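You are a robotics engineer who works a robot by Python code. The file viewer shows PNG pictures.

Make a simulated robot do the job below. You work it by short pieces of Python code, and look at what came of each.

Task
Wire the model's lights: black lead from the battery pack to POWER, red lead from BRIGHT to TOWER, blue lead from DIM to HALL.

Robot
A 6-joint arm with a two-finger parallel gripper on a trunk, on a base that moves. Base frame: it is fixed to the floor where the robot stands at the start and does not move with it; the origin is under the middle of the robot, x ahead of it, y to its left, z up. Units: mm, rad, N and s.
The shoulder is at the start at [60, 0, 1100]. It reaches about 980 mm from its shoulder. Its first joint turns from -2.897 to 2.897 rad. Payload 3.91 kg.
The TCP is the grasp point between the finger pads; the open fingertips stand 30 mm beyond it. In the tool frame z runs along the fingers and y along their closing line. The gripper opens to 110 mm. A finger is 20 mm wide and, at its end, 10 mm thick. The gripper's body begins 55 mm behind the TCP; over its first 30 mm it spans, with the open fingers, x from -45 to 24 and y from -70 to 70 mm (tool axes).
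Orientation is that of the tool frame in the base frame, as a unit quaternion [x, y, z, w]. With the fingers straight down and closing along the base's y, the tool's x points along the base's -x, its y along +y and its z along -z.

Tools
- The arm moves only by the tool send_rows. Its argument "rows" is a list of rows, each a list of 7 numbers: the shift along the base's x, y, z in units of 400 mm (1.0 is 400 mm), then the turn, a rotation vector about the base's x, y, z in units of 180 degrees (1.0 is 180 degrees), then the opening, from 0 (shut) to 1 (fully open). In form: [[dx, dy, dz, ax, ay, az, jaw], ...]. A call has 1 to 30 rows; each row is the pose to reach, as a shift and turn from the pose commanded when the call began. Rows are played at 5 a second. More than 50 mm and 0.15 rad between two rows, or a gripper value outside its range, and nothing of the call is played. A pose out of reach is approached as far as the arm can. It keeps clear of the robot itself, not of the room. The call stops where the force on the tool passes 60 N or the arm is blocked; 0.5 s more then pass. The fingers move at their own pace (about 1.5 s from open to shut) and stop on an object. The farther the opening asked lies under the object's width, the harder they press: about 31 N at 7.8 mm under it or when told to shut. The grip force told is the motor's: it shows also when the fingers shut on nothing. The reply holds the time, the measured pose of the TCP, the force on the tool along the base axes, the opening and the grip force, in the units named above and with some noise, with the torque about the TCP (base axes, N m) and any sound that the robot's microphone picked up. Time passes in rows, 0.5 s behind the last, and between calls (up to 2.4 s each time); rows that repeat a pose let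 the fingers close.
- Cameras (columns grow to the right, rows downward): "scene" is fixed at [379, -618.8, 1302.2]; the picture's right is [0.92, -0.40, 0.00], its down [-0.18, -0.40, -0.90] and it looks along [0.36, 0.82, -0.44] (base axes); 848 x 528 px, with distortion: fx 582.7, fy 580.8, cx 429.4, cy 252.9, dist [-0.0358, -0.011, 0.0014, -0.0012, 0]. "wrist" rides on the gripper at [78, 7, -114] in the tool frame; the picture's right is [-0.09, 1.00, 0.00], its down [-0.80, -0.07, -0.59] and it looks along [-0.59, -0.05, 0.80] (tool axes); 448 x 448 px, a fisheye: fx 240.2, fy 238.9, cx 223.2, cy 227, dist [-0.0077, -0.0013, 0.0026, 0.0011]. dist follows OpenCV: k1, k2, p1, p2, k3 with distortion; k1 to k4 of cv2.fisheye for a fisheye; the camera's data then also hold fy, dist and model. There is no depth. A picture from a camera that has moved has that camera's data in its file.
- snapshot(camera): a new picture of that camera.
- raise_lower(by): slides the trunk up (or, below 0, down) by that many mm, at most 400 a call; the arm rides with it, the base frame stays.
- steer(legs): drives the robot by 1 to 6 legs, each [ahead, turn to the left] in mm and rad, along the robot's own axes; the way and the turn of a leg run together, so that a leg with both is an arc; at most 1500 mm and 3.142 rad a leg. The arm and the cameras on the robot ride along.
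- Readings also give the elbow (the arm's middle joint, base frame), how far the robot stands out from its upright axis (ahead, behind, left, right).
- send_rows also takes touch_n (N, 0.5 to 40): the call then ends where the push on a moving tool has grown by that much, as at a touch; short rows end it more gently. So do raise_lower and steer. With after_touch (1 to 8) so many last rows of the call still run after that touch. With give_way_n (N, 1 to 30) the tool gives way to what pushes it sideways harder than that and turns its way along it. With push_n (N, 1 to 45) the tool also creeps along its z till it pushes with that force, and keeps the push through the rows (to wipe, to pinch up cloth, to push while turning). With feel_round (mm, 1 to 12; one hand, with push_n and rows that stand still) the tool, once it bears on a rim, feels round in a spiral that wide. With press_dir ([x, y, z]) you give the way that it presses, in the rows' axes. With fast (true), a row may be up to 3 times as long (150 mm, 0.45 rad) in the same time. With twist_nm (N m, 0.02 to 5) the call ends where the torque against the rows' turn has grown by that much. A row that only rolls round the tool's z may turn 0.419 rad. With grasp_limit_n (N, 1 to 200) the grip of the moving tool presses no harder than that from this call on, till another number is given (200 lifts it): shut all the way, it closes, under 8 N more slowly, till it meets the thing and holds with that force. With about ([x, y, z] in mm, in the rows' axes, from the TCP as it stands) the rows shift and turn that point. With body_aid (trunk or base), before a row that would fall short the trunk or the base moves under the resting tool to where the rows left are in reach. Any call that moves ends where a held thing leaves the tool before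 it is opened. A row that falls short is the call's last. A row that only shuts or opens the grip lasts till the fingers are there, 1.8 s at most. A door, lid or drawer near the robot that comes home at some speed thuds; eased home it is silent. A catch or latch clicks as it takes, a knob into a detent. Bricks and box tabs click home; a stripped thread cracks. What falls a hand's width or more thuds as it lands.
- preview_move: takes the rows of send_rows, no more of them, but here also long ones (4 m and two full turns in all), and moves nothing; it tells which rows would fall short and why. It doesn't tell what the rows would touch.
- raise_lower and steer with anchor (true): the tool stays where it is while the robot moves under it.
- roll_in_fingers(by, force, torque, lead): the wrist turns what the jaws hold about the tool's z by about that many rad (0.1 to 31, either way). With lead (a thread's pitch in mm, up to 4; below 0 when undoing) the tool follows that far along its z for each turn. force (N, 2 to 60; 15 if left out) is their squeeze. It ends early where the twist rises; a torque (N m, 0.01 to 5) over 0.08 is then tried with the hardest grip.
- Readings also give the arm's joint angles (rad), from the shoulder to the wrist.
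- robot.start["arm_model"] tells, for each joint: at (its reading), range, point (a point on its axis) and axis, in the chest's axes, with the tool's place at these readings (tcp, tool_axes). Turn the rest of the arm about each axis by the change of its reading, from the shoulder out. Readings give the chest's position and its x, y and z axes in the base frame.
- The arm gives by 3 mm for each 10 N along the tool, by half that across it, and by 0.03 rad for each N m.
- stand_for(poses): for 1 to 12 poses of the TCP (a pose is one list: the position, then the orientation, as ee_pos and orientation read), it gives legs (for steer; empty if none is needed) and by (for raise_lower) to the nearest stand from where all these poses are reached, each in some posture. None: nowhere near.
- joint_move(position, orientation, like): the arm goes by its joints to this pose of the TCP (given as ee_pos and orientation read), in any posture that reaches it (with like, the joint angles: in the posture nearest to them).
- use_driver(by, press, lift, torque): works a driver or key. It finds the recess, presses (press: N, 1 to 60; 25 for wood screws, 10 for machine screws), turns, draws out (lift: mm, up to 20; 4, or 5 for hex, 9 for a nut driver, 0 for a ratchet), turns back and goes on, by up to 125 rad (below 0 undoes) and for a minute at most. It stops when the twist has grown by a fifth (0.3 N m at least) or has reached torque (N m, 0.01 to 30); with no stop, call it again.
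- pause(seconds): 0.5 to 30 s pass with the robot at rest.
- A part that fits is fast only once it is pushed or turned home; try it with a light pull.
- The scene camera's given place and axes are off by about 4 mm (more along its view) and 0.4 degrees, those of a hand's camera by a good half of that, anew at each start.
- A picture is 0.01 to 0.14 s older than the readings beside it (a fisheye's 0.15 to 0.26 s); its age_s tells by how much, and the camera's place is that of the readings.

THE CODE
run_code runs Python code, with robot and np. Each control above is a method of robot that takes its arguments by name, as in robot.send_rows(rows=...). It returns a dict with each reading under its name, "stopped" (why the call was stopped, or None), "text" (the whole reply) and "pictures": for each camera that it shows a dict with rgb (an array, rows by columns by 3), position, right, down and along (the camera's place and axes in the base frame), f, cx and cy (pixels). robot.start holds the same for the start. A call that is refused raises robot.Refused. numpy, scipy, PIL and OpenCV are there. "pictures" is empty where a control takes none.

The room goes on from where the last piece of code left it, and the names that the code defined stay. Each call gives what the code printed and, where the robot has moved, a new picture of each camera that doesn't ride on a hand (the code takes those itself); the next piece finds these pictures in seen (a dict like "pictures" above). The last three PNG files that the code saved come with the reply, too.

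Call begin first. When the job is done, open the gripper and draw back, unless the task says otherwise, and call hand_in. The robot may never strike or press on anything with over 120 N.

Request:
begin()

```text
The code runs in /workdir/runs/start0.
clock: 0.0
ee_pos: [391.5, 159.8, 1147.2]
orientation: [-0.001, 1.0, 0.0, 0.001]
ft_force: [0.7, 0.2, 0.3]
moment: [-0.06, 0.01, 0.01]
grip_width: 110.0
gripper_force: 0.1
joint angles: [-0.45, -0.028, 0.0, 2.11, 0.0, 1.059, 0.45]
elbow: [83.7, 10.1, 1502.3]
trunk travel left (down, up): [-525.0, 85.0]
robot x, y, heading: [-2.2, 1.5, 0.005]
stands out: [446.0, 260.0, 263.0, 263.0]
chest position: [-0.3, 0.1, 1100.7]
chest axes: [[1.0, 0.0, 0.0], [0.0, 1.0, 0.0], [0.0, 0.0, 1.0]]
at 0 s; pictures: scene
```

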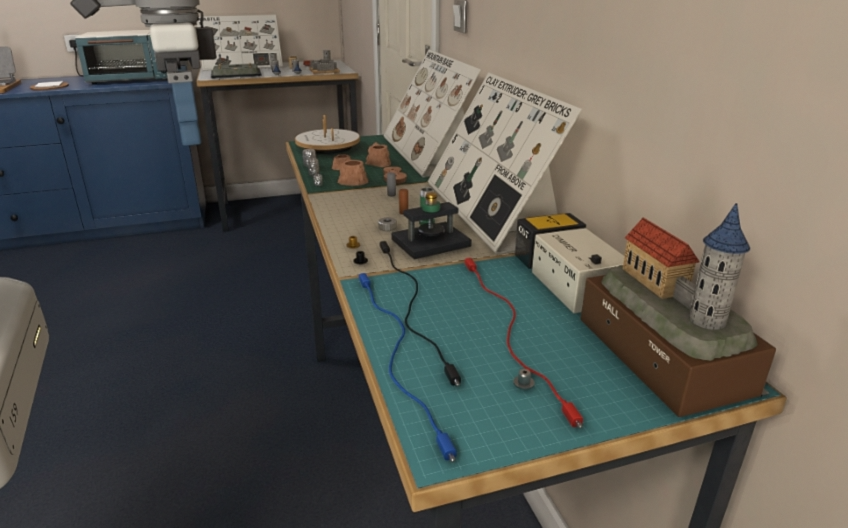

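```python
import numpy as np, cv2
from PIL import Image
print(robot.start.keys())
for k,v in robot.start.items():
    if k!='pictures': print(k,v)
p=robot.start['pictures']['scene']
print({k:v for k,v in p.items() if k!='rgb'})
im=Image.fromarray(p['rgb']); im.crop((330,180,800,500)).resize((1645,1120),Image.LANCZOS).save('a.png')
r=robot.snapshot(camera='wrist')
print(r['text'])
w=r['pictures']['wrist'];print({k:v for k,v in w.items() if k!='rgb'})
Image.fromarray(w['rgb']).resize((896,896),Image.LANCZOS).save('b.png')
```

```text
dict_keys(['stopped', 'text', 'clock', 'ee_pos', 'orientation', 'ft_force', 'moment', 'grip_width', 'gripper_force', 'joint angles', 'elbow', 'trunk travel left (down, up)', 'robot x, y, heading', 'stands out', 'chest position', 'chest axes', 'pictures', 'arm_model'])
stopped None
text clock: 0.0
ee_pos: [391.5, 159.8, 1147.2]
orientation: [-0.001, 1.0, 0.0, 0.001]
ft_force: [0.7, 0.2, 0.3]
moment: [-0.06, 0.01, 0.01]
grip_width: 110.0
gripper_force: 0.1
joint angles: [-0.45, -0.028, 0.0, 2.11, 0.0, 1.059, 0.45]
elbow: [83.7, 10.1, 1502.3]
trunk travel left (down, up): [-525.0, 85.0]
robot x, y, heading: [-2.2, 1.5, 0.005]
stands out: [446.0, 260.0, 263.0, 263.0]
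chest position: [-0.3, 0.1, 1100.7]
chest axes: [[1.0, 0.0, 0.0], [0.0, 1.0, 0.0], [0.0, 0.0, 1.0]]
clock 0.0
ee_pos [391.5, 159.8, 1147.2]
orientation [-0.001, 1.0, 0.0, 0.001]
ft_force [0.7, 0.2, 0.3]
moment [-0.06, 0.01, 0.01]
grip_width 110.0
gripper_force 0.1
joint angles [-0.45, -0.028, 0.0, 2.11, 0.0, 1.059, 0.45]
elbow [83.7, 10.1, 1502.3]
trunk travel left (down, up) [-525.0, 85.0]
robot x, y, heading [-2.2, 1.5, 0.005]
stands out [446.0, 260.0, 263.0, 263.0]
chest position [-0.3, 0.1, 1100.7]
chest axes [[1.0, 0.0, 0.0], [0.0, 1.0, 0.0], [0.0, 0.0, 1.0]]
arm_model {'at': [-0.44977, -0.0281, 0.0, 2.10993, 0.0, 1.05976, 0.44977], 'range': [[-2.86234, 2.86234], [-1.46608, 2.05949], [0.0, 0.0], [0.03491, 2.56563], [-2.86234, 2.86234], [-2.00713, 2.00713], [-3.00197, 3.00197]], 'point': [[60.0, 0.0, -159.8], [60.0, 0.0, 0.2], [56.9, -1.5, 120.1], [83.9, 11.5, 401.1], [193.5, 64.4, 376.1], [391.2, 159.8, 253.1], [391.2, 159.8, 183.1]], 'axis': [[0.0, 0.0, -1.0], [-0.4347, 0.9006, 0.0], [0.0, 0.0, 0.0], [-0.4347, 0.9006, 0.0], [0.7855, 0.3792, -0.489], [-0.4348, 0.9006, 0.0], [0.0001, 0.0, -1.0]], 'slides': [False, False, False, False, False, False, False], 'tcp': [391.2, 159.8, 48.1], 'tool_axes': [[-1.0, 0.0, -0.0001], [0.0, 1.0, 0.0], [0.0001, 0.0, -1.0]]}
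{'position': array([ 379. , -618.8, 1302.2]), 'right': array([ 0.9159, -0.4014,  0.    ]), 'down': array([-0.1763, -0.4022, -0.8984]), 'along': array([ 0.3606,  0.8229, -0.4392]), 'f': 582.7, 'cx': 429.4, 'cy': 252.9, 'fy': 580.8, 'dist': array([-0.0358, -0.011 ,  0.0014, -0.0012,  0.    ]), 'model': 'radial', 'age_s': 0.052}
taken
{'position': array([ 313.1,  168. , 1261.7]), 'right': array([ 0.0891,  0.996 , -0.0011]), 'down': array([ 0.8002, -0.0709,  0.5956]), 'along': array([ 0.5931, -0.054 , -0.8033]), 'f': 240.2, 'cx': 223.2, 'cy': 227.0, 'fy': 238.9, 'dist': array([-0.0077, -0.0013,  0.0026,  0.0011]), 'model': 'fisheye', 'age_s': 0.156}
at 0 s; pictures: a.png, b.png
```

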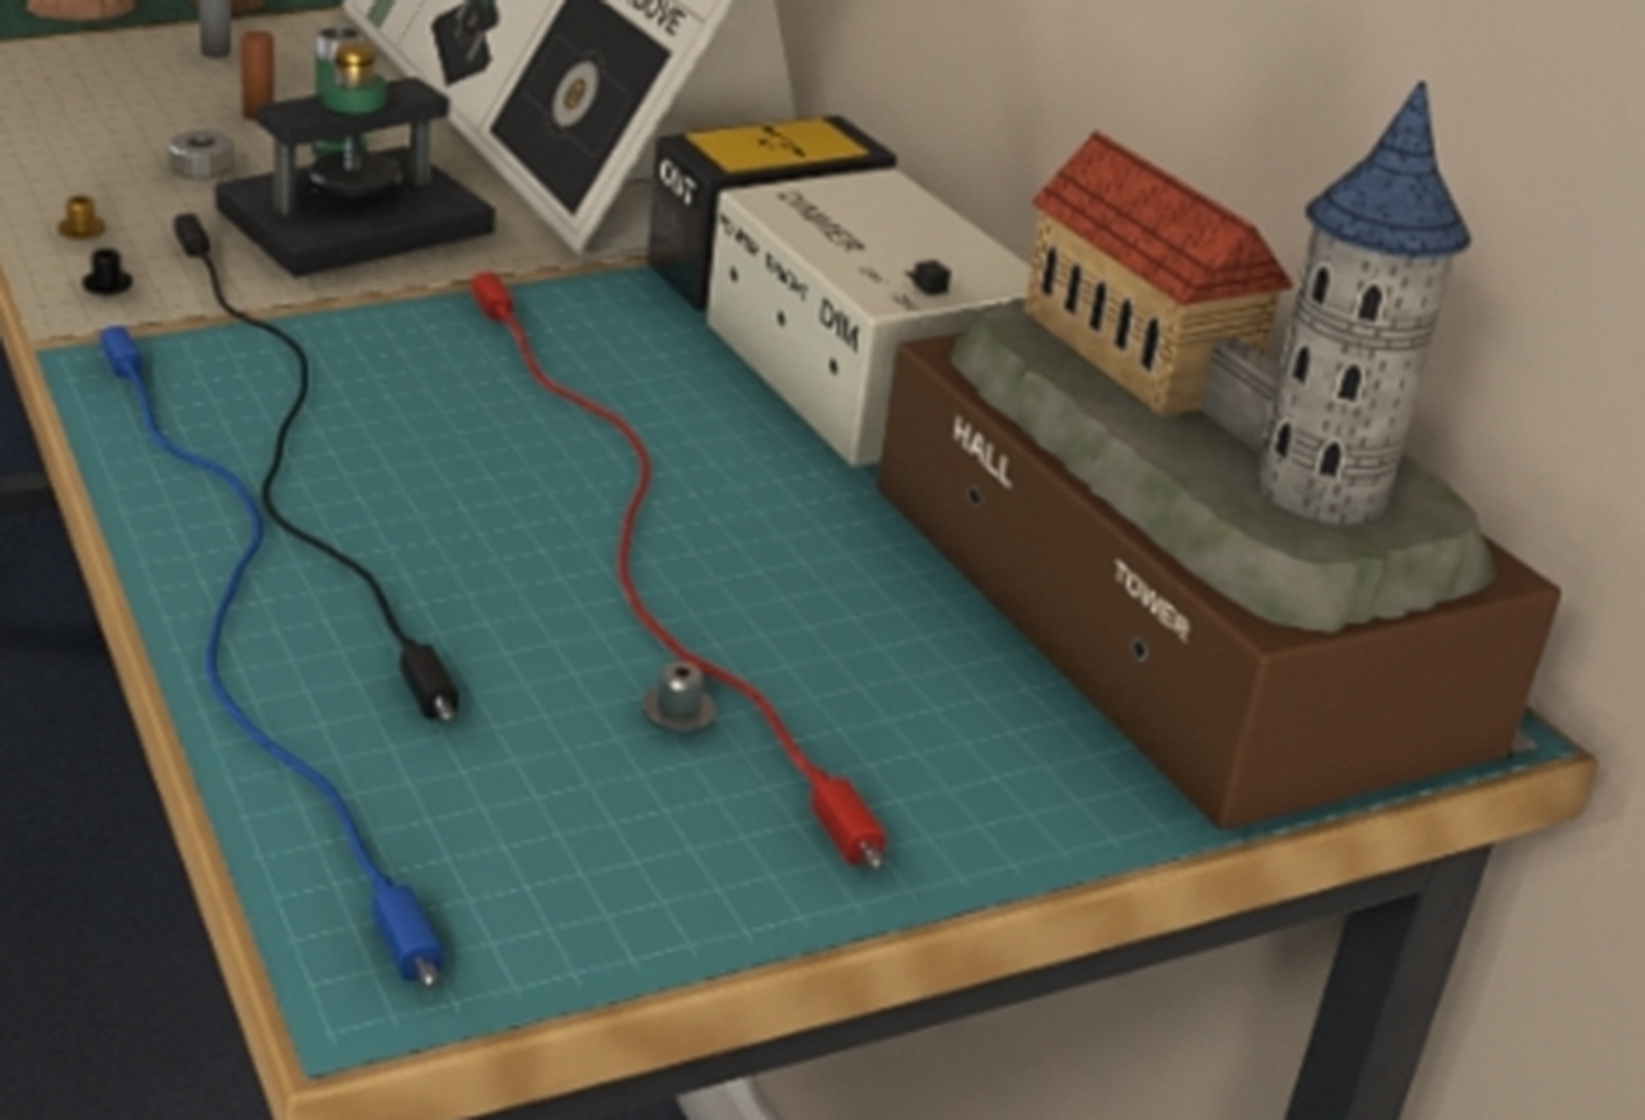

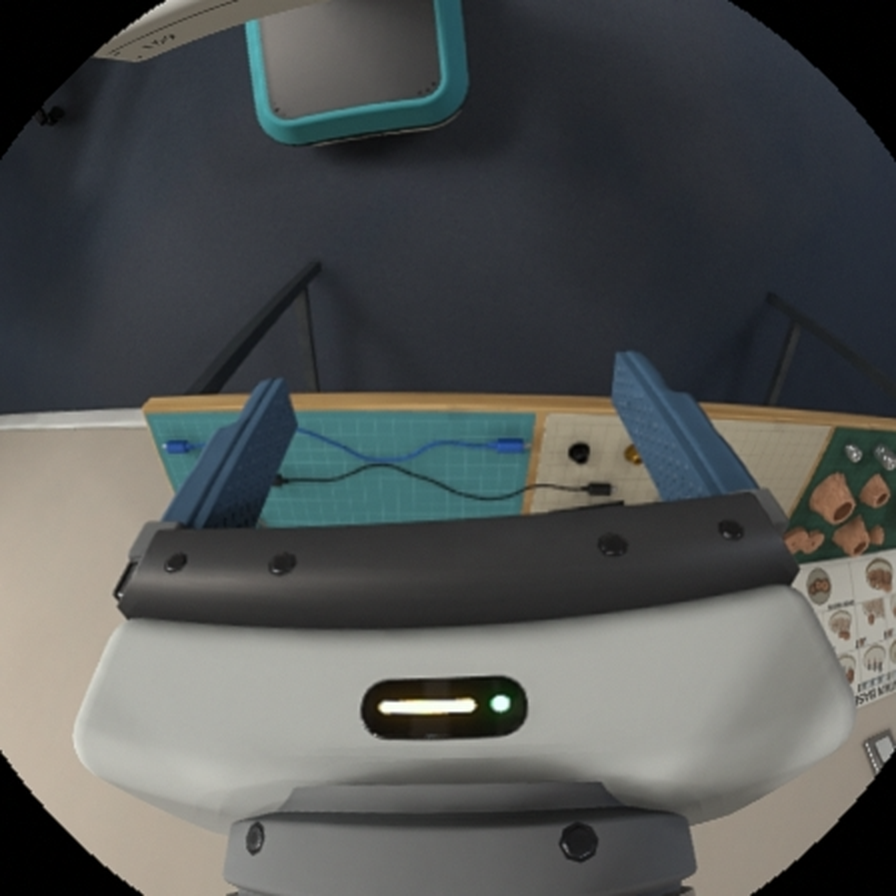

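```python
from scipy.spatial.transform import Rotation as Rot
def ray(c,u,v):
    K=np.array([[c['f'],0,c['cx']],[0,c['fy'],c['cy']],[0,0,1.]])
    pt=np.array([[[u,v]]],float)
    if c['model']=='fisheye':
        x=(u-c['cx'])/c['f'];y=(v-c['cy'])/c['fy'];td=np.hypot(x,y);t=td;k=c['dist']
        for _ in range(30): t=td/(1+k[0]*t**2+k[1]*t**4+k[2]*t**6+k[3]*t**8)
        d=np.array([np.sin(t)*x/max(td,1e-9),np.sin(t)*y/max(td,1e-9),np.cos(t)])
    else:
        n=cv2.undistortPoints(pt,K,np.array(c['dist']))[0,0]; d=np.array([n[0],n[1],1.])
    d=d[0]*np.array(c['right'])+d[1]*np.array(c['down'])+d[2]*np.array(c['along'])
    return np.array(c['position'],float),d/np.linalg.norm(d)
def proj(c,P):
    P=np.atleast_2d(np.array(P,float))-c['position']
    Q=np.stack([P@c['right'],P@c['down'],P@c['along']],1);k=c['dist']
    if c['model']=='fisheye':
        r=np.hypot(Q[:,0],Q[:,1]);t=np.arctan2(r,Q[:,2]);td=t*(1+k[0]*t**2+k[1]*t**4+k[2]*t**6+k[3]*t**8)
        o=np.stack([c['f']*td*Q[:,0]/r+c['cx'],c['fy']*td*Q[:,1]/r+c['cy']],1)
    else:
        K=np.array([[c['f'],0,c['cx']],[0,c['fy'],c['cy']],[0,0,1.]])
        o=cv2.projectPoints(Q,np.zeros(3),np.zeros(3),K,np.array(k))[0][:,0]
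    return o[0] if len(o)==1 else o
def onz(c,u,v,z):
    o,d=ray(c,u,v);return o+d*(z-o[2])/d[2]
def onplane(c,u,v,p0,n):
    o,d=ray(c,u,v);return o+d*((np.array(p0)-o)@n)/(d@n)
def tri(obs):
    A=np.zeros((3,3));b=np.zeros(3);rs=[ray(*o) for o in obs]
    for o,d in rs:
        M=np.eye(3)-np.outer(d,d);A+=M;b+=M@o
    P=np.linalg.solve(A,b)
    return P,[round(float(np.linalg.norm(np.cross(P-o,d))),1) for o,d in rs]
np.set_printoptions(precision=2,suppress=True,linewidth=160)
S0=p;W0=w
def sc(x,y): return (S0,330+(x+.5)/3.5-.5,180+(y+.5)/3.5-.5)
def wc(x,y): return (W0,(x+.5)/2-.5,(y+.5)/2-.5)
print('blue far',tri([sc(120,350),wc(510,446)]))
print('blue near',tri([sc(408,930),wc(178,447)]))
print('black far',tri([sc(192,235),wc(599,489)]))
print('black noz',tri([sc(107,275),wc(579,452)]))
print('corner',tri([sc(290,1098),wc(147,408)]))
```

```text
blue far (array([622.7 , 209.36, 834.04]), [0.5, 0.5])
blue near (array([ 587.77, -188.82,  834.2 ]), [0.3, 0.3])
black far (array([698.35, 319.32, 832.62]), [0.3, 0.3])
black noz (array([640.42, 289.15, 833.01]), [0.9, 0.9])
corner (array([ 534.58, -222.54,  819.81]), [0.8, 0.8])
at 0 s; pictures: none, as the robot has not moved
```

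```python
zt=827
for n,q in dict(model_nr=(1222,826),model_nl=(880,490),model_fr=(1510,755),dim_nr=(858,462),dim_nl=(709,322),bat_nr=(700,305),bat_nl=(652,262),tabcorner=(1595,760),knob=(680,712),ext1=(300,270),ext2=(492,228),ext3=(220,215),card=(582,252)).items():
    print(n,onz(*sc(*q),zt))
for n,q in dict(redfar=(492,297),rednear=(845,818),blacknear=(430,680)).items(): print(n,onz(*sc(*q),834))
a=onz(*sc(1222,826),zt);b=onz(*sc(880,490),zt);n=np.cross(b-a,[0,0,1]);n/=np.linalg.norm(n);print(n)
for k,q in dict(tower=(1139,650),hall=(974,495),top=(1265,660),top2=(902,347)).items(): print(k,onplane(*sc(*q),a,n))
a=onz(*sc(858,462),zt);b=onz(*sc(709,322),zt);n=np.cross(b-a,[0,0,1]);n/=np.linalg.norm(n);print(n)
for k,q in dict(dim=(833,366),bright=(781,318),power=(733,274),top=(875,320),top2=(720,192)).items(): print(k,onplane(*sc(*q),a,n))
```

```text
model_nr [ 863.75 -251.84  827.  ]
model_nl [886.51 -30.61 827.  ]
model_fr [ 986.52 -267.29  827.  ]
dim_nr [891.64  -7.91 827.  ]
dim_nl [903.53 131.23 827.  ]
bat_nr [909.43 148.79 827.  ]
bat_nl [913.01 201.21 827.  ]
tabcorner [1012.43 -282.27  827.  ]
knob [ 727.48 -124.13  827.  ]
ext1 [739.07 266.99 827.  ]
ext2 [854.88 272.7  827.  ]
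ext3 [724.7  348.22 827.  ]
card [885.08 226.65 827.  ]
redfar [810.45 186.97 834.  ]
rednear [ 743.26 -201.8   834.  ]
blacknear [648.18 -78.49 834.  ]
[ 0.99 -0.1   0.  ]
tower [ 869.35 -197.35  861.79]
hall [880.04 -93.48 863.08]
top [ 863.69 -252.4   897.29]
top2 [886.32 -32.4  898.25]
[ 1.   -0.09  0.  ]
dim [894.02  19.92 860.79]
bright [897.97  66.21 861.81]
power [901.93 112.53 862.71]
top [891.72  -6.97 897.5 ]
top2 [903.55 131.55 898.12]
at 0 s; pictures: none, as the robot has not moved
```

```python
r=robot.steer(legs=[[140,0]]);print(r['text'])
last=r
def Rof(yaw,tilt,roll=0):
    # yaw: heading (deg) of the tool's -x ; tilt: tool z leans toward that heading
    R0=Rot.from_matrix([[-1,0,0],[0,1,0],[0,0,-1]])
    return Rot.from_euler('z',yaw,degrees=True)*Rot.from_euler('x',roll,degrees=True)*Rot.from_euler('y',-tilt,degrees=True)*R0
print(Rof(0,30).as_matrix())
def cur(): return np.array(last['ee_pos'],float),Rot.from_quat(last['orientation'])
JAW=1.0
def mkrows(P,R,jaw,step=30,astep=0.10,P0=None,R0=None,hold=0):
    if P0 is None: P0,R0=cur()
    d=np.array(P,float)-P0; rv=(R*R0.inv()).as_rotvec()
    n=int(max(1,np.ceil(np.linalg.norm(d)/step),np.ceil(np.linalg.norm(rv)/astep)))
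    rows=[list(d*i/n/400)+list(rv*i/n/np.pi)+[jaw] for i in range(1,n+1)]
    return [[float(x) for x in q] for q in rows+[rows[-1]]*hold]
def brief(r):
    print('t',r['clock'],'pos',r['ee_pos'],'F',r['ft_force'],'M',r['moment'],'grip',r['grip_width'],r['gripper_force'],'stop',r['stopped'])
for nm,P,R in [('sock',[875,175,885],Rof(-5.5,30)),('tower',[845,-197,885],Rof(-5.5,30)),('blackfar',[698,310,855],Rof(85,30)),('bluenear',[588,-180,855],Rof(-95,30))]:
    print(nm,robot.preview_move(rows=mkrows(P,R,1,step=100,astep=.4))['text'])
```

```text
clock: 1.7
ee_pos: [533.2, 160.2, 1147.1]
orientation: [-0.001, 1.0, 0.0, 0.001]
ft_force: [-0.4, 0.2, -1.3]
moment: [-0.04, 0.01, 0.01]
grip_width: 110.0
gripper_force: 0.1
joint angles: [-0.45, -0.028, 0.0, 2.11, 0.0, 1.059, 0.45]
elbow: [225.4, 14.3, 1500.7]
trunk travel left (down, up): [-525.0, 85.0]
robot x, y, heading: [143.9, 1.9, -0.003]
stands out: [447.0, 260.0, 263.0, 263.0]
chest position: [141.9, 0.2, 1099.9]
chest axes: [[1.0, 0.0, -0.0007], [0.0, 1.0, 0.0], [0.0007, 0.0, 1.0]]
[[-0.87  0.    0.5 ]
 [ 0.    1.    0.  ]
 [-0.5   0.   -0.87]]
sock every row is in reach
tower every row is in reach
blackfar every row is in reach
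bluenear every row is in reach
at 2 s; pictures: scene
```

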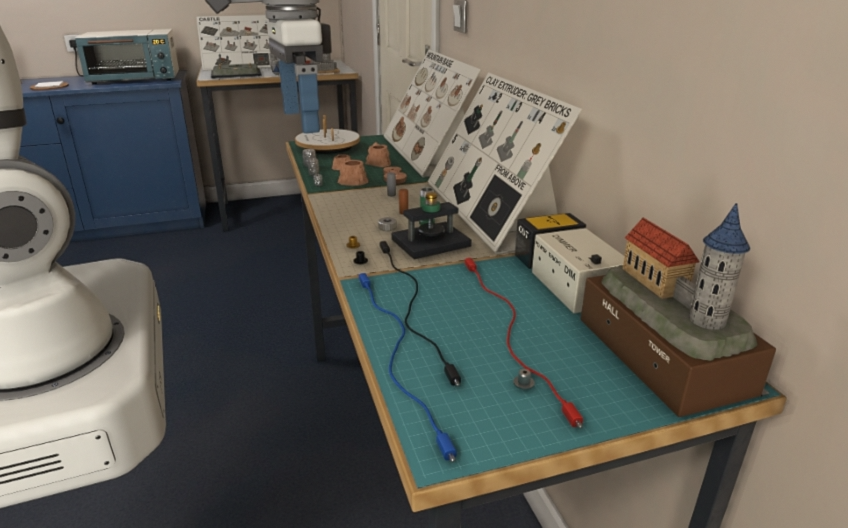

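```python
def send(rows,**kw):
    global last
    last=robot.send_rows(rows=rows,**kw); return last
def go(P,R=None,jaw=None,step=30,astep=0.10,hold=1,quiet=False,**kw):
    global JAW
    if R is None: R=cur()[1]
    if jaw is not None: JAW=jaw
    rows=mkrows(P,R,JAW,step,astep,hold=hold)
    if len(rows)>30:
        r=send(rows[:len(rows)//2 if len(rows)<60 else 30],**kw)
        if r['stopped']: brief(r); return r
        return go(P,R,jaw,step,astep,hold,quiet,**kw)
    r=send(rows,**kw)
    if not quiet or r['stopped']: brief(r)
    return r
PICS={}
def snap(name,cam='wrist',save=True,scale=2,crop=None):
    r=robot.snapshot(camera=cam);c=r['pictures'][cam];c['P'],c['R']=cur();PICS[name]=c
    if save: show(name,scale,crop)
    return c
def show(name,scale=2,crop=None,fn=None,gamma=1):
    im=Image.fromarray((255*(PICS[name]['rgb']/255.)**gamma).astype(np.uint8))
    if crop: im=im.crop(crop)
    im.resize((int(im.width*scale),int(im.height*scale)),Image.BICUBIC).save(fn or name+'.png')
go([760,160,1030],Rof(-5.5,0));snap('s1',scale=2.5)
go([760,-100,1030],Rof(-5.5,0));snap('s2',scale=2.5)
print(last['text'])
```

```text
t 4.2 pos [759.1, 159.0, 1031.3] F [0.0, -0.1, -1.3] M [0.0, -0.01, 0.0] grip 110.0 0.1 stop None
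t 6.5 pos [760.4, -99.1, 1029.5] F [0.5, -1.3, 0.1] M [0.0, 0.01, 0.01] grip 110.0 0.0 stop None
clock: 6.5
ee_pos: [760.4, -99.1, 1029.5]
orientation: [0.048, 0.999, 0.001, -0.002]
ft_force: [0.5, -1.3, 0.1]
moment: [0.0, 0.01, 0.01]
grip_width: 110.0
gripper_force: 0.0
joint angles: [0.176, 0.562, 0.0, 1.627, 0.002, 0.956, -0.08]
elbow: [440.7, -46.8, 1417.2]
joints allow a turn about the tool's z of: [2.967, -2.793]
trunk travel left (down, up): [-525.0, 85.0]
robot x, y, heading: [140.6, 0.5, -0.003]
stands out: [671.0, 260.0, 263.0, 263.0]
chest position: [141.4, -0.1, 1100.1]
chest axes: [[1.0, 0.0, -0.0002], [0.0, 1.0, -0.0002], [0.0002, 0.0002, 1.0]]
at 6 s; pictures: scene, s1.png, s2.png
```

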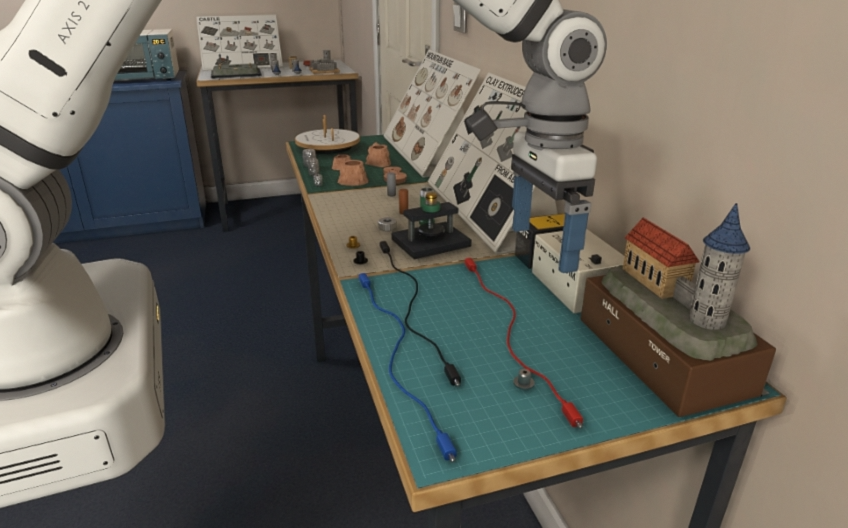

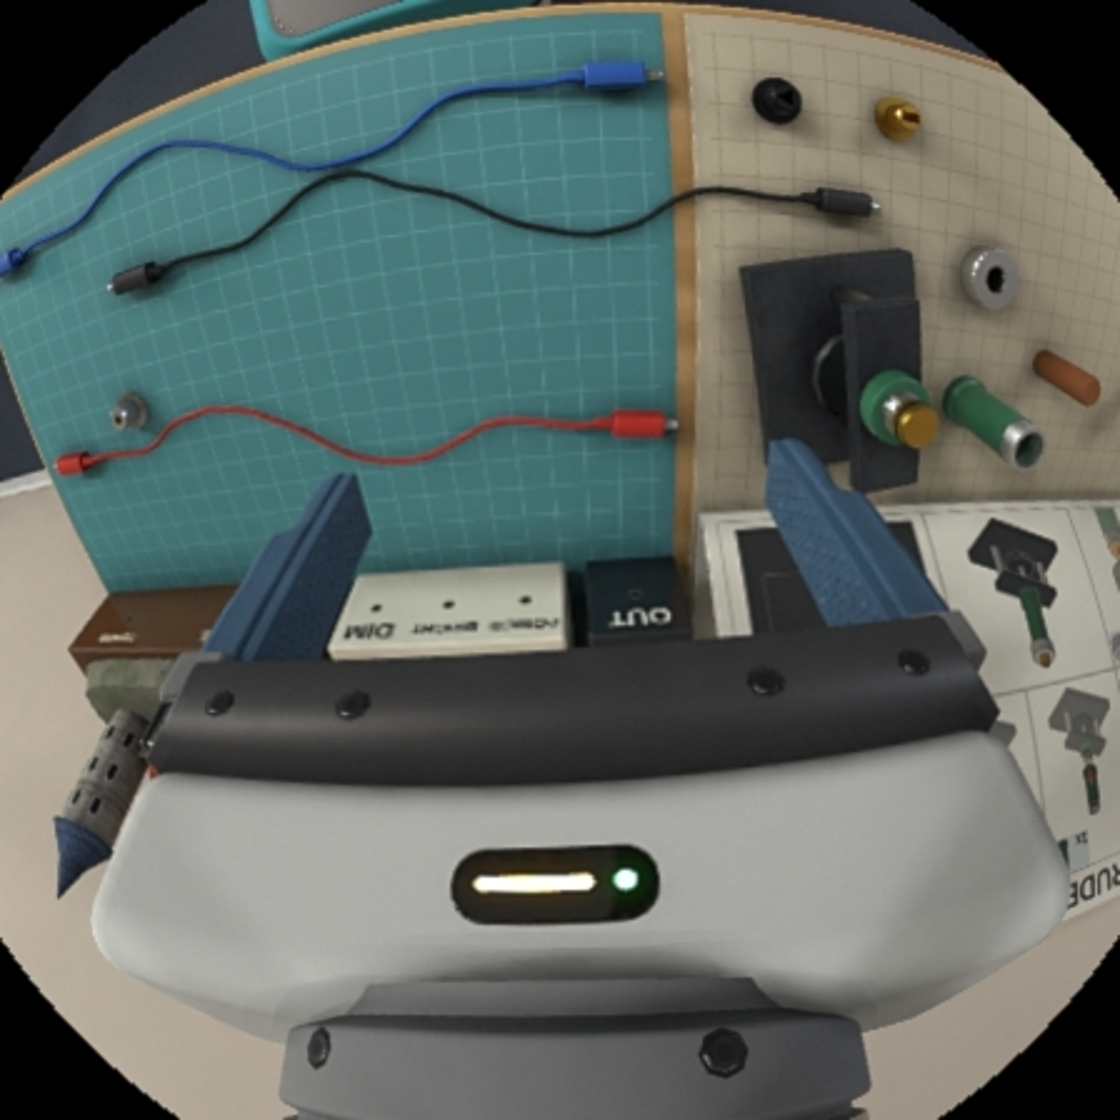

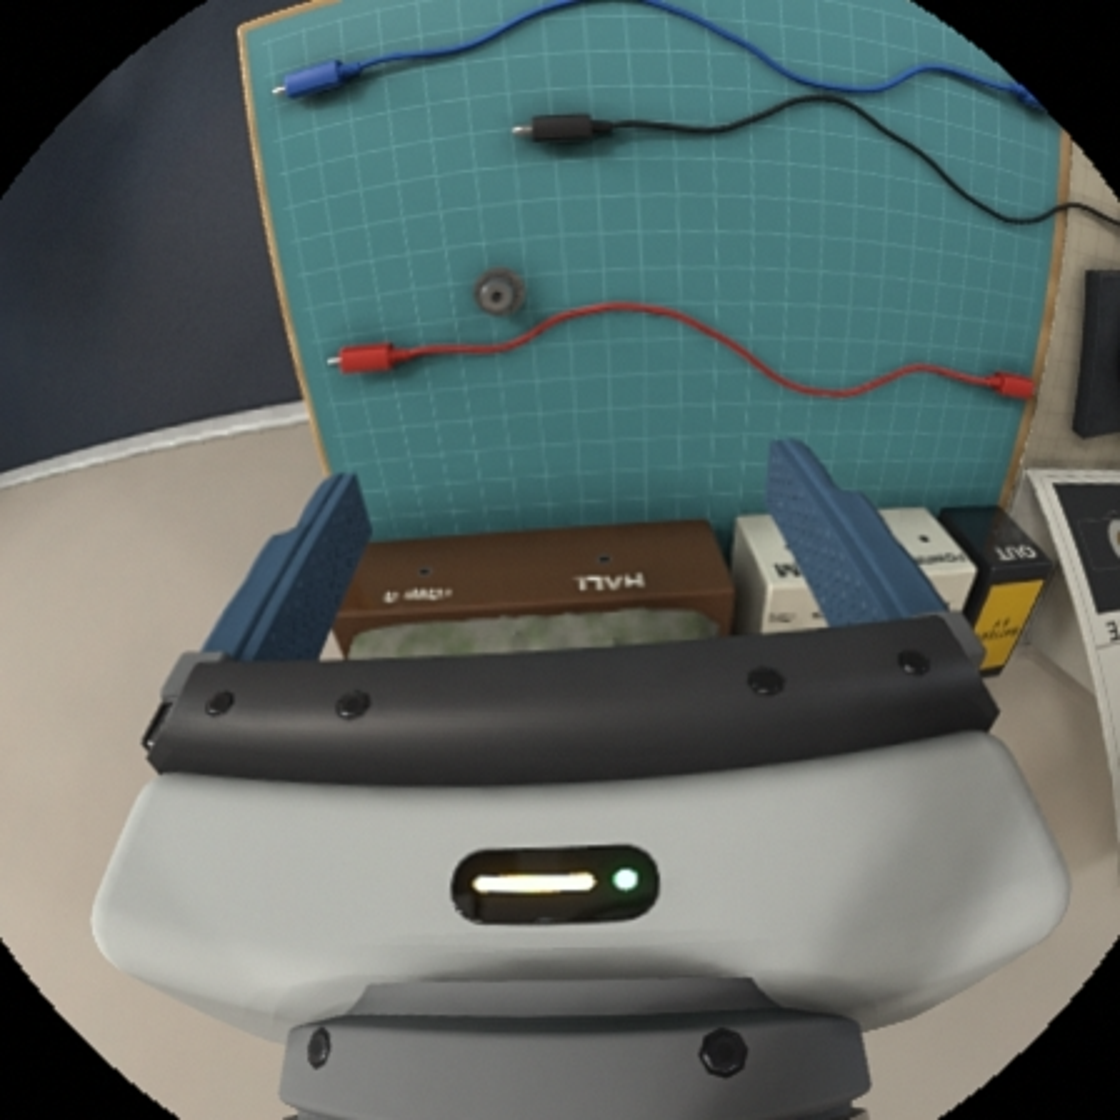

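```python
R30=Rof(-5.5,30)
go([810,-170,950],R30);go([820,-190,915],R30);snap('k1',scale=2.5)
go([830,-90,915],R30);snap('k2',scale=2.5)
go([845,20,915],R30);snap('k3',scale=2.5)
```

```text
t 8.2 pos [809.7, -171.5, 949.4] F [0.4, -0.1, -0.3] M [-0.01, 0.01, 0.01] grip 110.0 0.1 stop None
t 9.0 pos [820.0, -188.2, 913.7] F [-0.2, -1.0, 0.1] M [0.0, -0.01, 0.02] grip 110.0 0.1 stop None
t 10.5 pos [830.6, -91.0, 919.4] F [-0.2, 0.2, 1.3] M [-0.01, 0.0, -0.01] grip 110.0 0.2 stop None
t 11.8 pos [844.1, 20.6, 914.3] F [-0.6, 0.8, 0.5] M [0.0, 0.01, -0.01] grip 110.0 0.0 stop None
at 12 s; pictures: scene, k1.png, k2.png, k3.png
```

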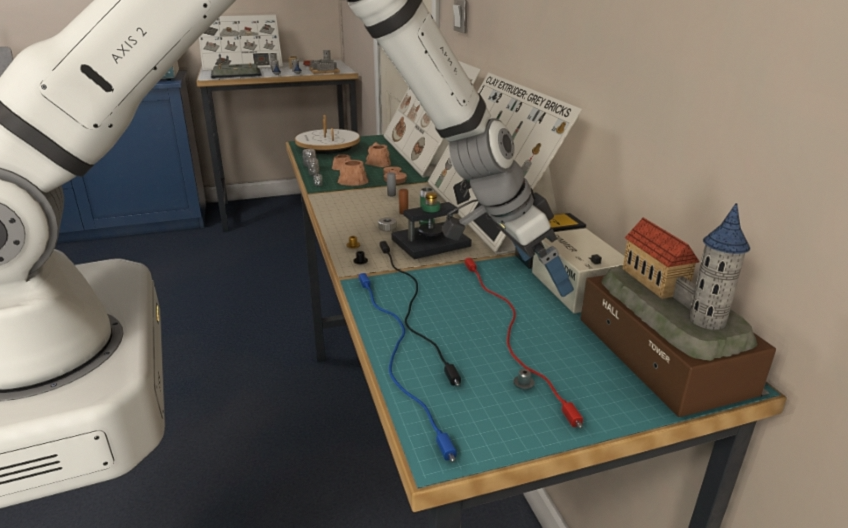

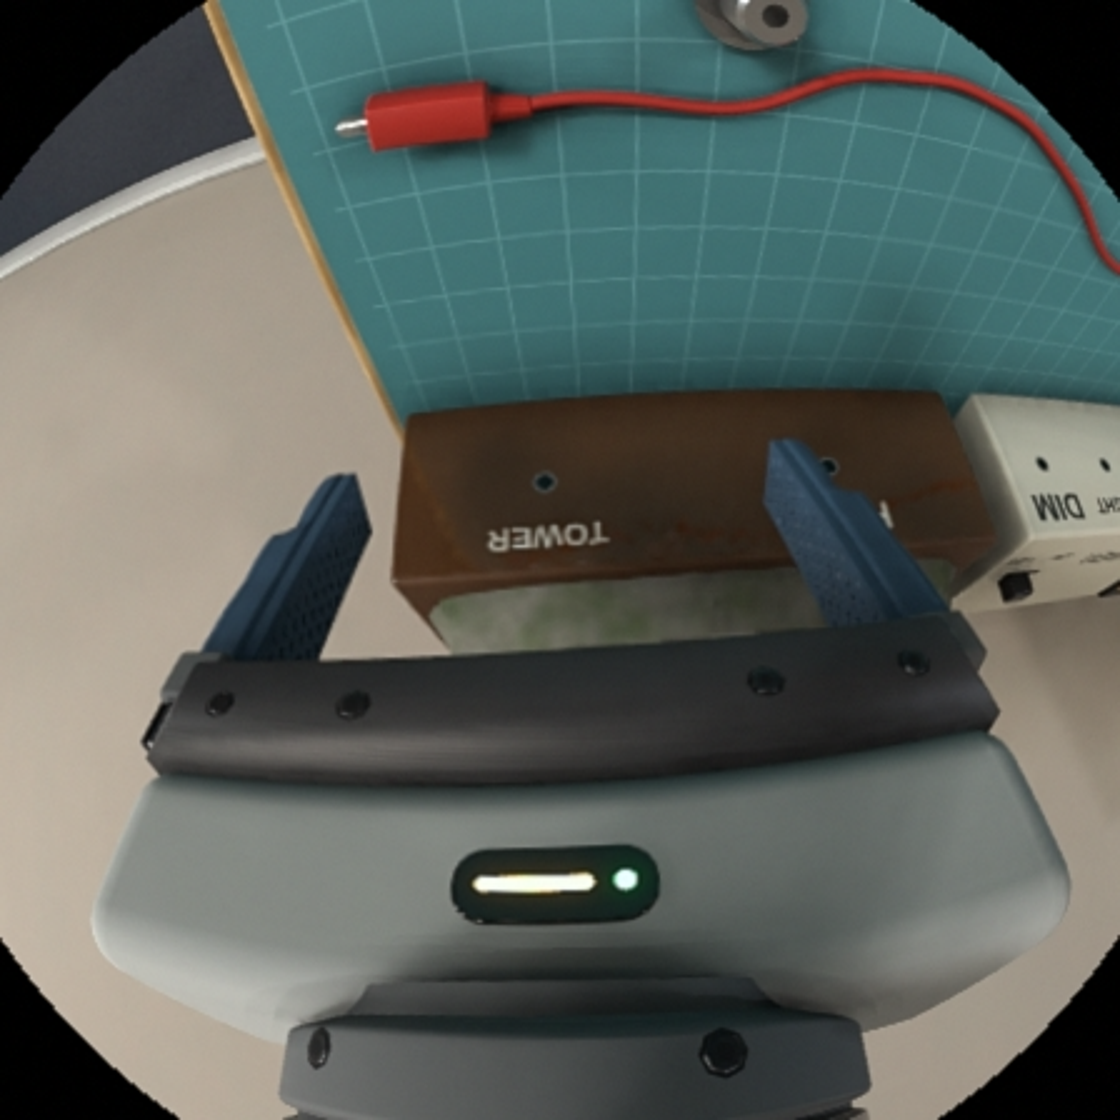

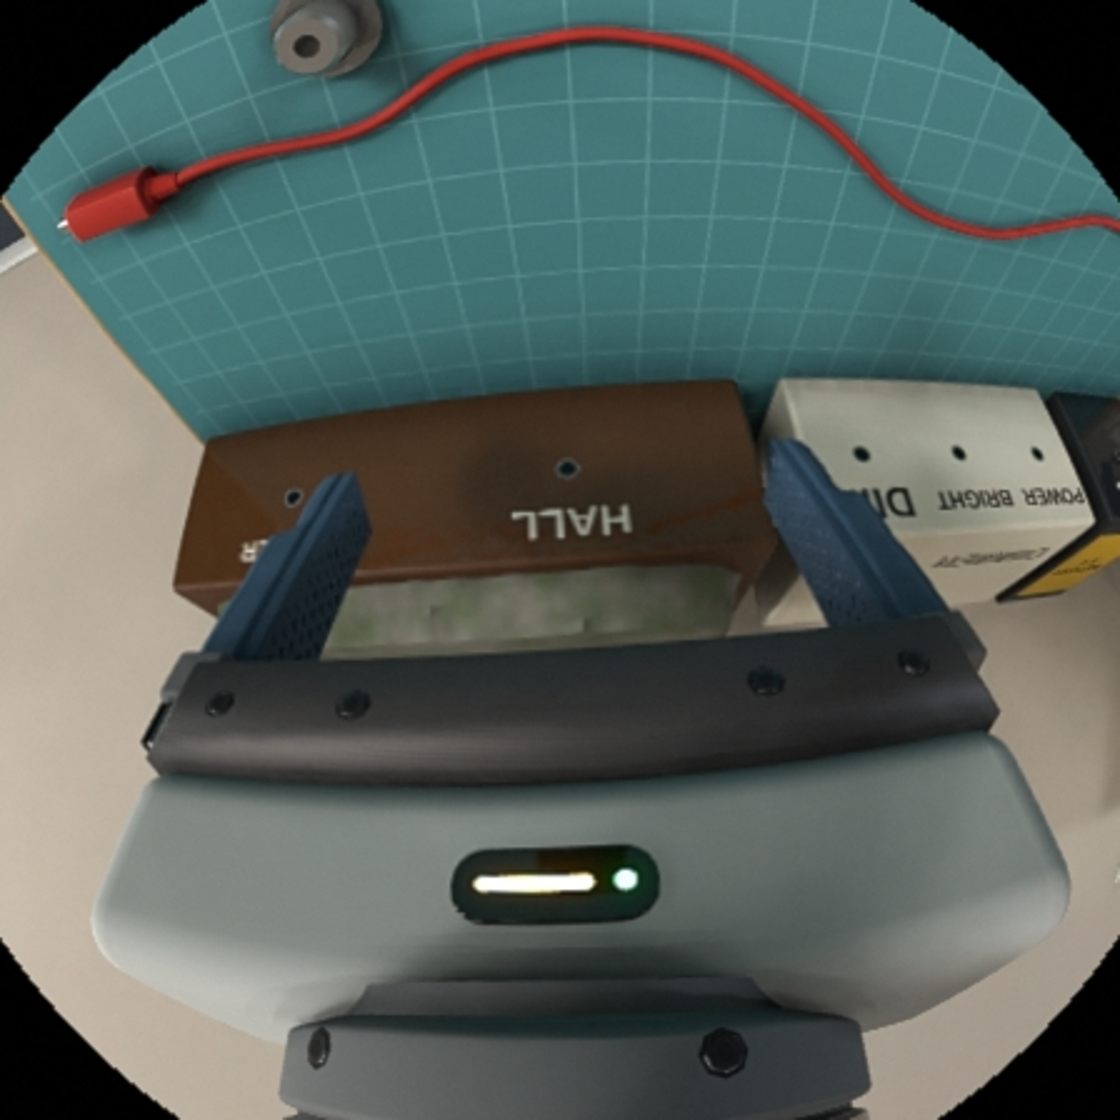

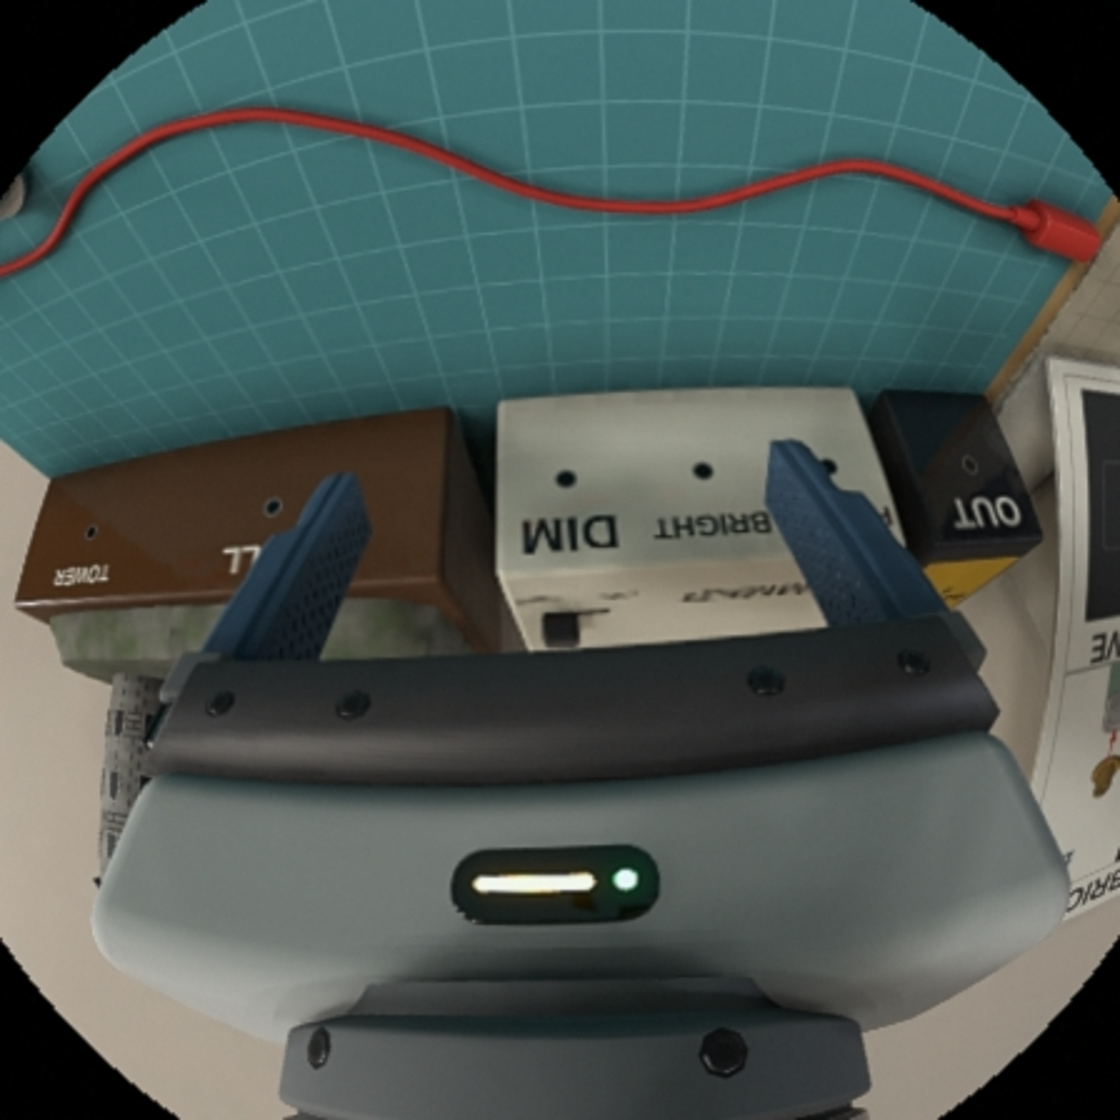

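```python
go([850,90,915],R30);snap('k4',scale=2.5)
go([850,135,915],R30);snap('k5',scale=2.5)
go([850,135,985],Rof(-5.5,5));snap('k6',scale=2.5)
```

```text
t 13.0 pos [850.8, 90.0, 911.8] F [0.9, -0.1, 0.2] M [-0.01, 0.01, -0.01] grip 110.0 0.0 stop None
t 13.9 pos [849.6, 135.1, 918.2] F [-0.1, -0.4, 0.8] M [0.05, 0.0, 0.02] grip 110.0 0.0 stop None
t 15.9 pos [850.6, 135.7, 983.4] F [1.0, 0.0, -1.0] M [0.04, -0.03, -0.01] grip 110.0 0.2 stop None
at 16 s; pictures: scene, k4.png, k5.png, k6.png
```

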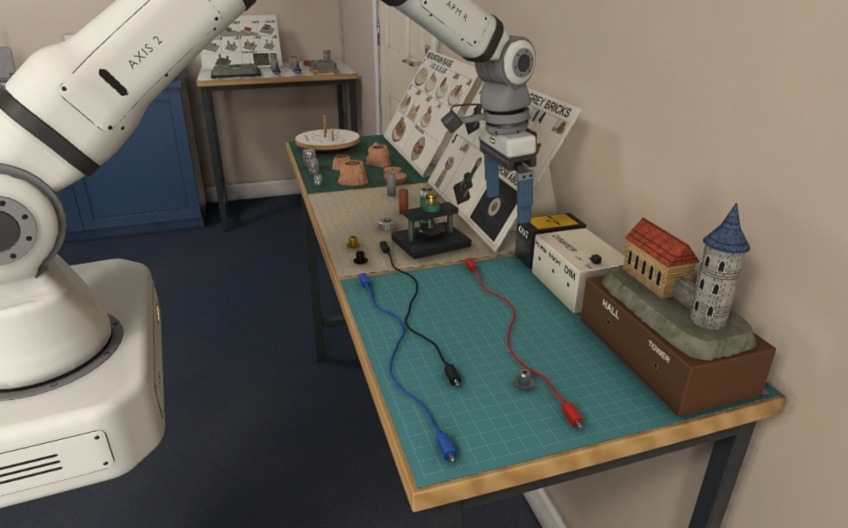

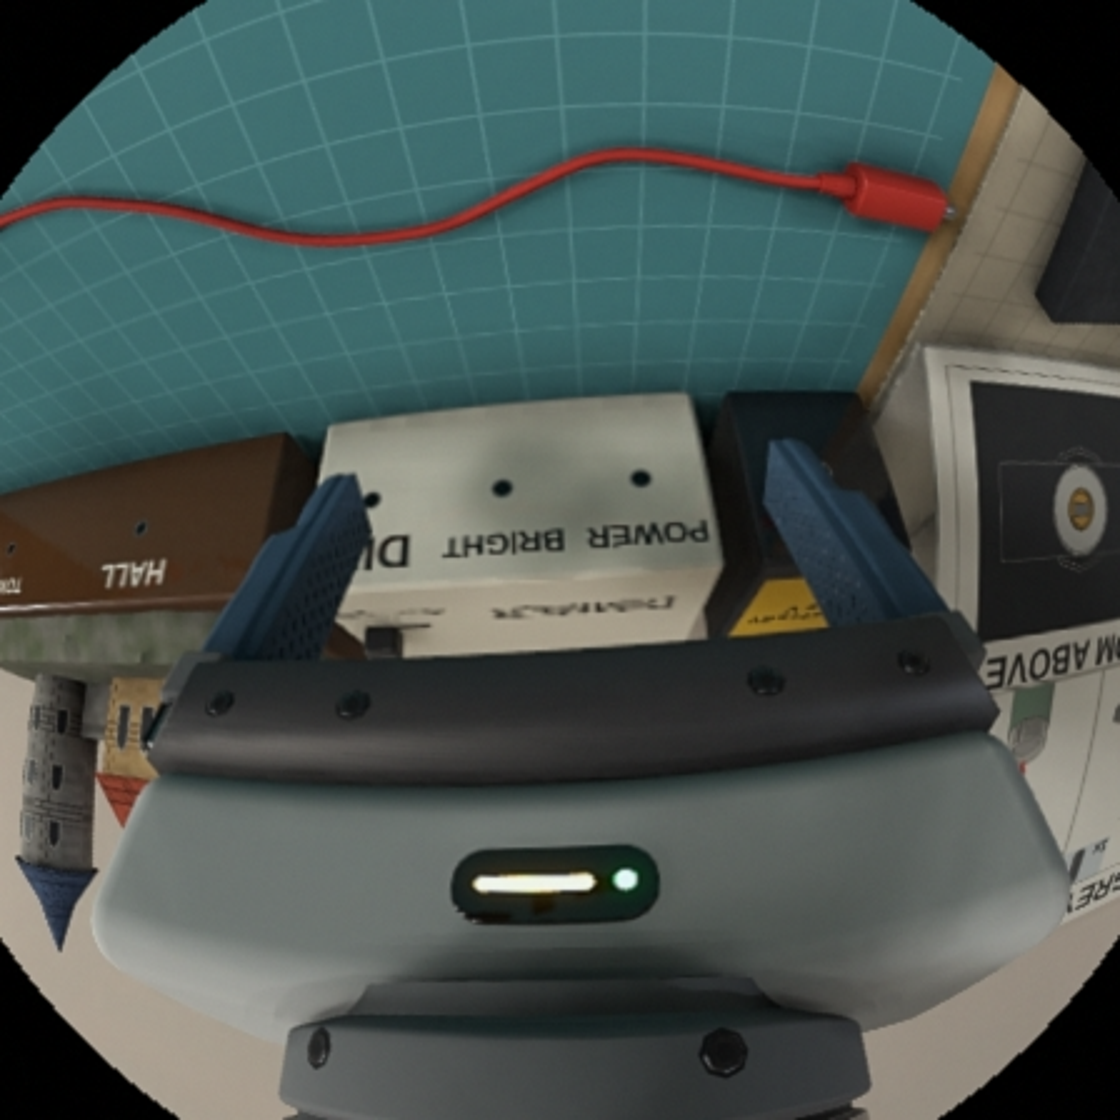

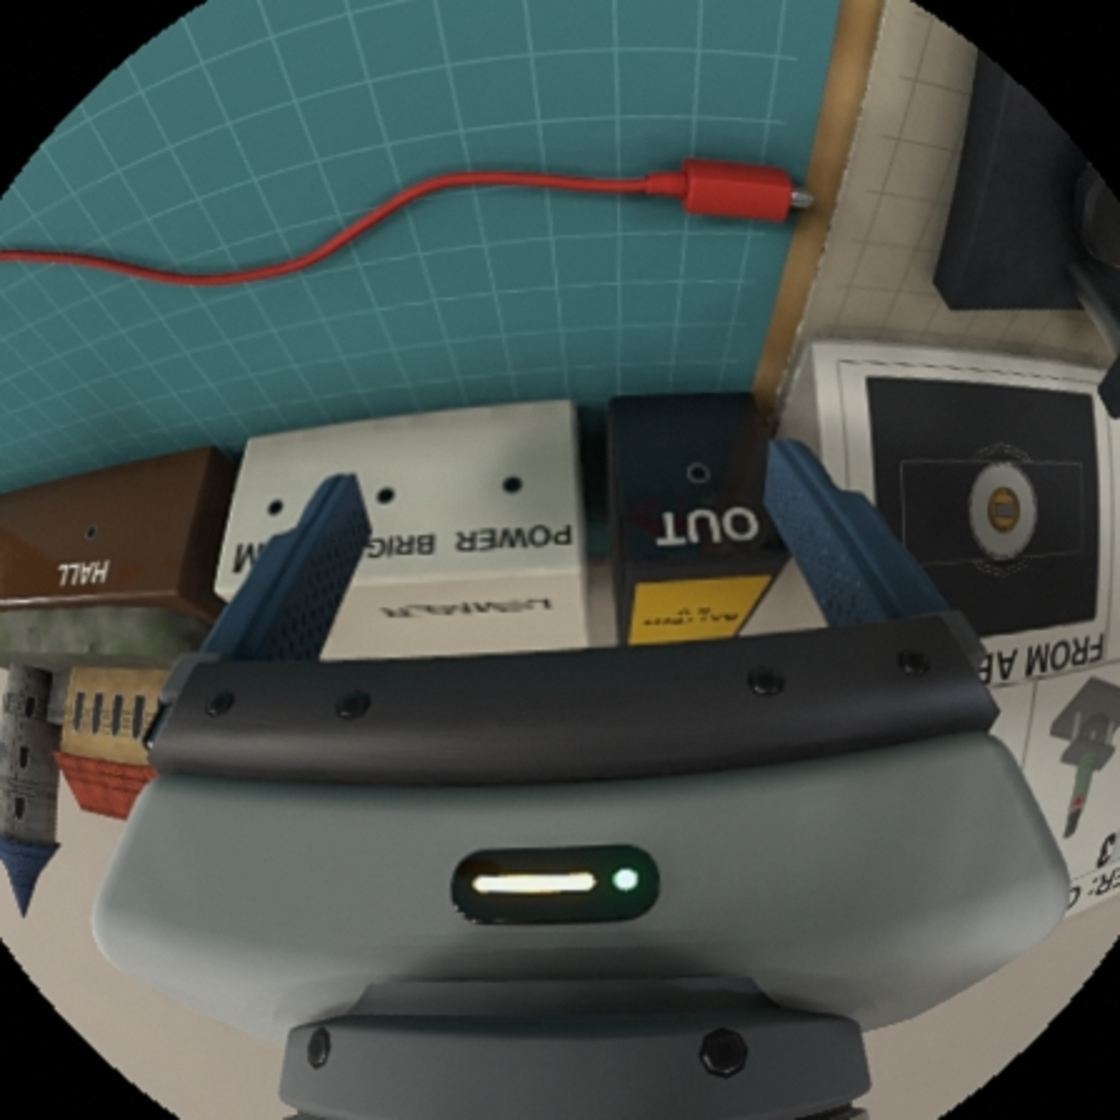

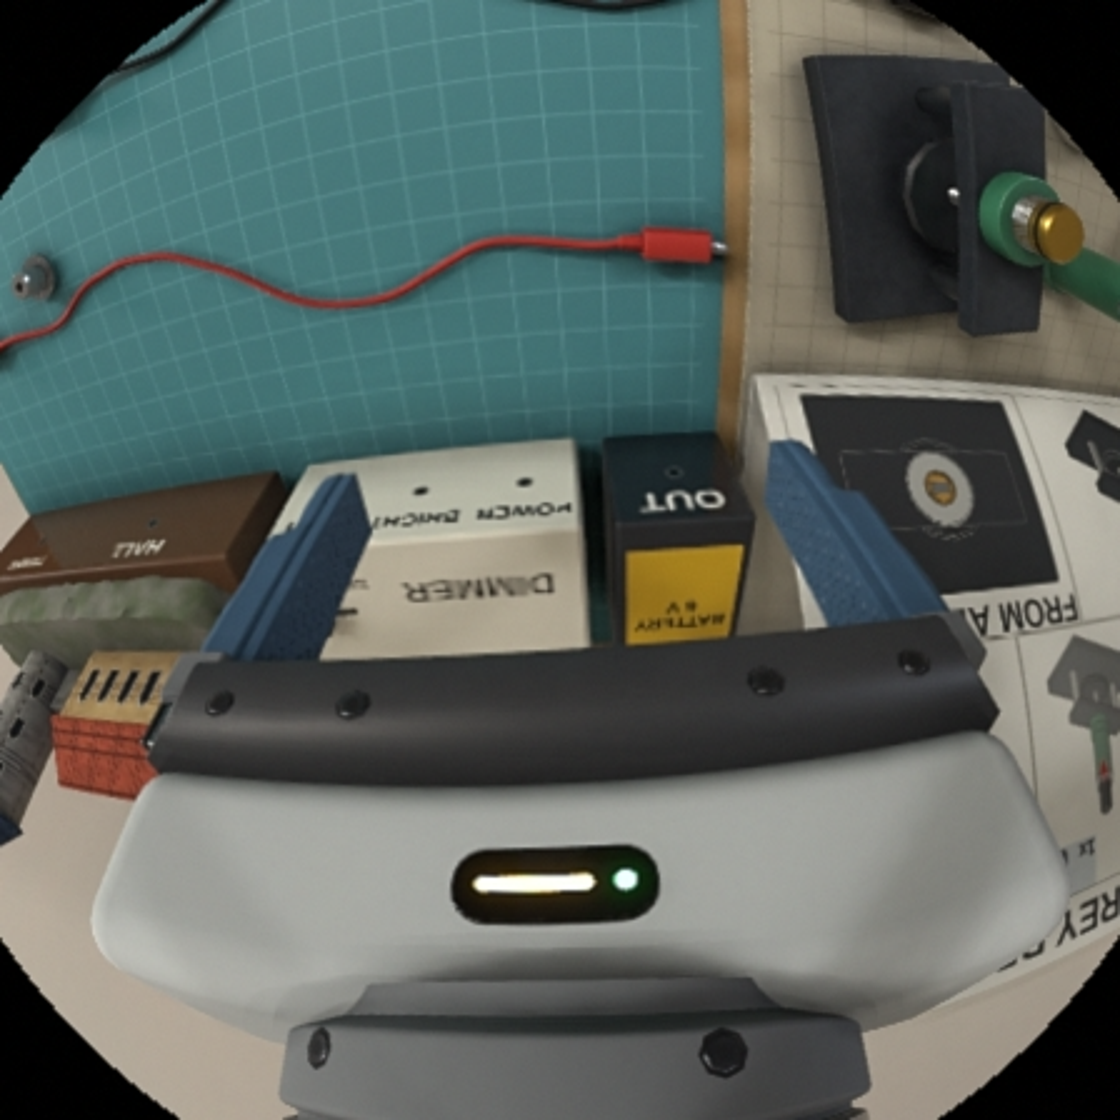

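```python
def q(n,x,y,s=2.5,o=(0,0)): return (PICS[n],o[0]+(x+.5)/s-.5,o[1]+(y+.5)/s-.5)
OBS=dict(
TOWER=[q('k1',544,482),q('k2',293,497),q('k3',90,532),q('s2',424,572)],
HALL=[q('k2',567,468),q('k3',273,507),q('k4',141,527),q('k5',90,532),q('s2',604,559),q('k6',153,523)],
DIM=[q('k1',1042,464),q('k2',862,454),q('k3',566,479),q('k5',275,508),q('s1',376,608)],
BRIGHT=[q('k1',1105,465),q('k2',959,453),q('k3',703,470),q('k4',502,488),q('k5',386,495),q('k6',420,491),q('s1',448,604)],
POWER=[q('k2',1037,454),q('k4',640,478),q('k5',512,484),q('k6',525,482),q('s1',525,600),q('s2',924,538)],
OUT=[q('k3',969,464),q('k5',698,473),q('k6',674,472),q('s1',635,594)],
dimL=[q('k3',851,389),q('k4',688,393),q('k5',573,401),q('k6',575,439),q('k2',1036,390)],
dimR=[q('k3',499,401),q('k4',328,425),q('k5',249,437),q('k2',780,379),q('k1',972,395)],
modL=[q('k1',938,392),q('k2',735,380),q('k3',448,408),q('k4',288,433),q('k5',217,447),q('s2',709,521)],
modR=[q('k1',408,415),q('k2',207,438),q('k3',50,478)],
batR=[q('k4',727,392),q('k5',610,397),q('k6',604,437),q('s1',586,561)],
batL=[q('k3',985,394),q('k4',858,393),q('k5',752,393),q('k6',716,433)],
redtip=[q('k5',812,200),q('k6',727,247),q('s1',678,425)],
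redrear=[q('k5',646,183),q('k6',619,243),q('k4',817,183),q('k3',1012,214)],
redntip=[q('k1',336,128),q('s2',328,361),q('k2',58,225)],
noz=[q('k1',775,16),q('k2',307,45),q('s2',497,296),q('k6',21,287)],
)
PT={}
for k,o in OBS.items():
    PT[k],e=tri(o);print(k,PT[k],e)
```

```text
TOWER [ 872.42 -200.34  862.34] [0.6, 0.6, 1.8, 1.2]
HALL [883.38 -95.22 862.16] [0.8, 1.2, 0.5, 1.0, 0.7, 1.1]
DIM [894.84  16.5  862.66] [1.0, 1.3, 1.7, 0.3, 1.8]
BRIGHT [900.04  64.34 862.49] [0.9, 1.3, 2.0, 0.3, 0.4, 1.1, 1.9]
POWER [904.99 112.   862.91] [1.2, 0.6, 0.7, 1.0, 1.6, 0.4]
OUT [912.19 178.85 862.56] [2.2, 0.4, 0.9, 2.3]
dimL [908.47 135.79 824.03] [1.4, 0.6, 0.4, 1.2, 0.6]
dimR [893.5   -7.04 823.41] [1.4, 0.4, 0.6, 0.9, 1.7]
modL [892.93 -26.6  823.31] [0.6, 1.3, 1.6, 0.4, 0.4, 1.5]
modR [ 866.   -252.06  824.79] [1.0, 0.6, 1.5]
batR [911.37 149.95 823.35] [1.0, 0.7, 0.5, 1.6]
batL [916.89 208.23 823.41] [2.3, 0.6, 0.4, 1.6]
redtip [820.04 216.69 832.18] [1.2, 0.3, 1.3]
redrear [811.9  171.16 830.25] [0.6, 1.4, 0.7, 1.8]
redntip [ 743.43 -224.72  831.43] [0.9, 0.7, 1.0]
noz [ 730.27 -123.7   842.58] [0.7, 1.1, 0.4, 0.8]
at 16 s; pictures: none, as the robot has not moved
```

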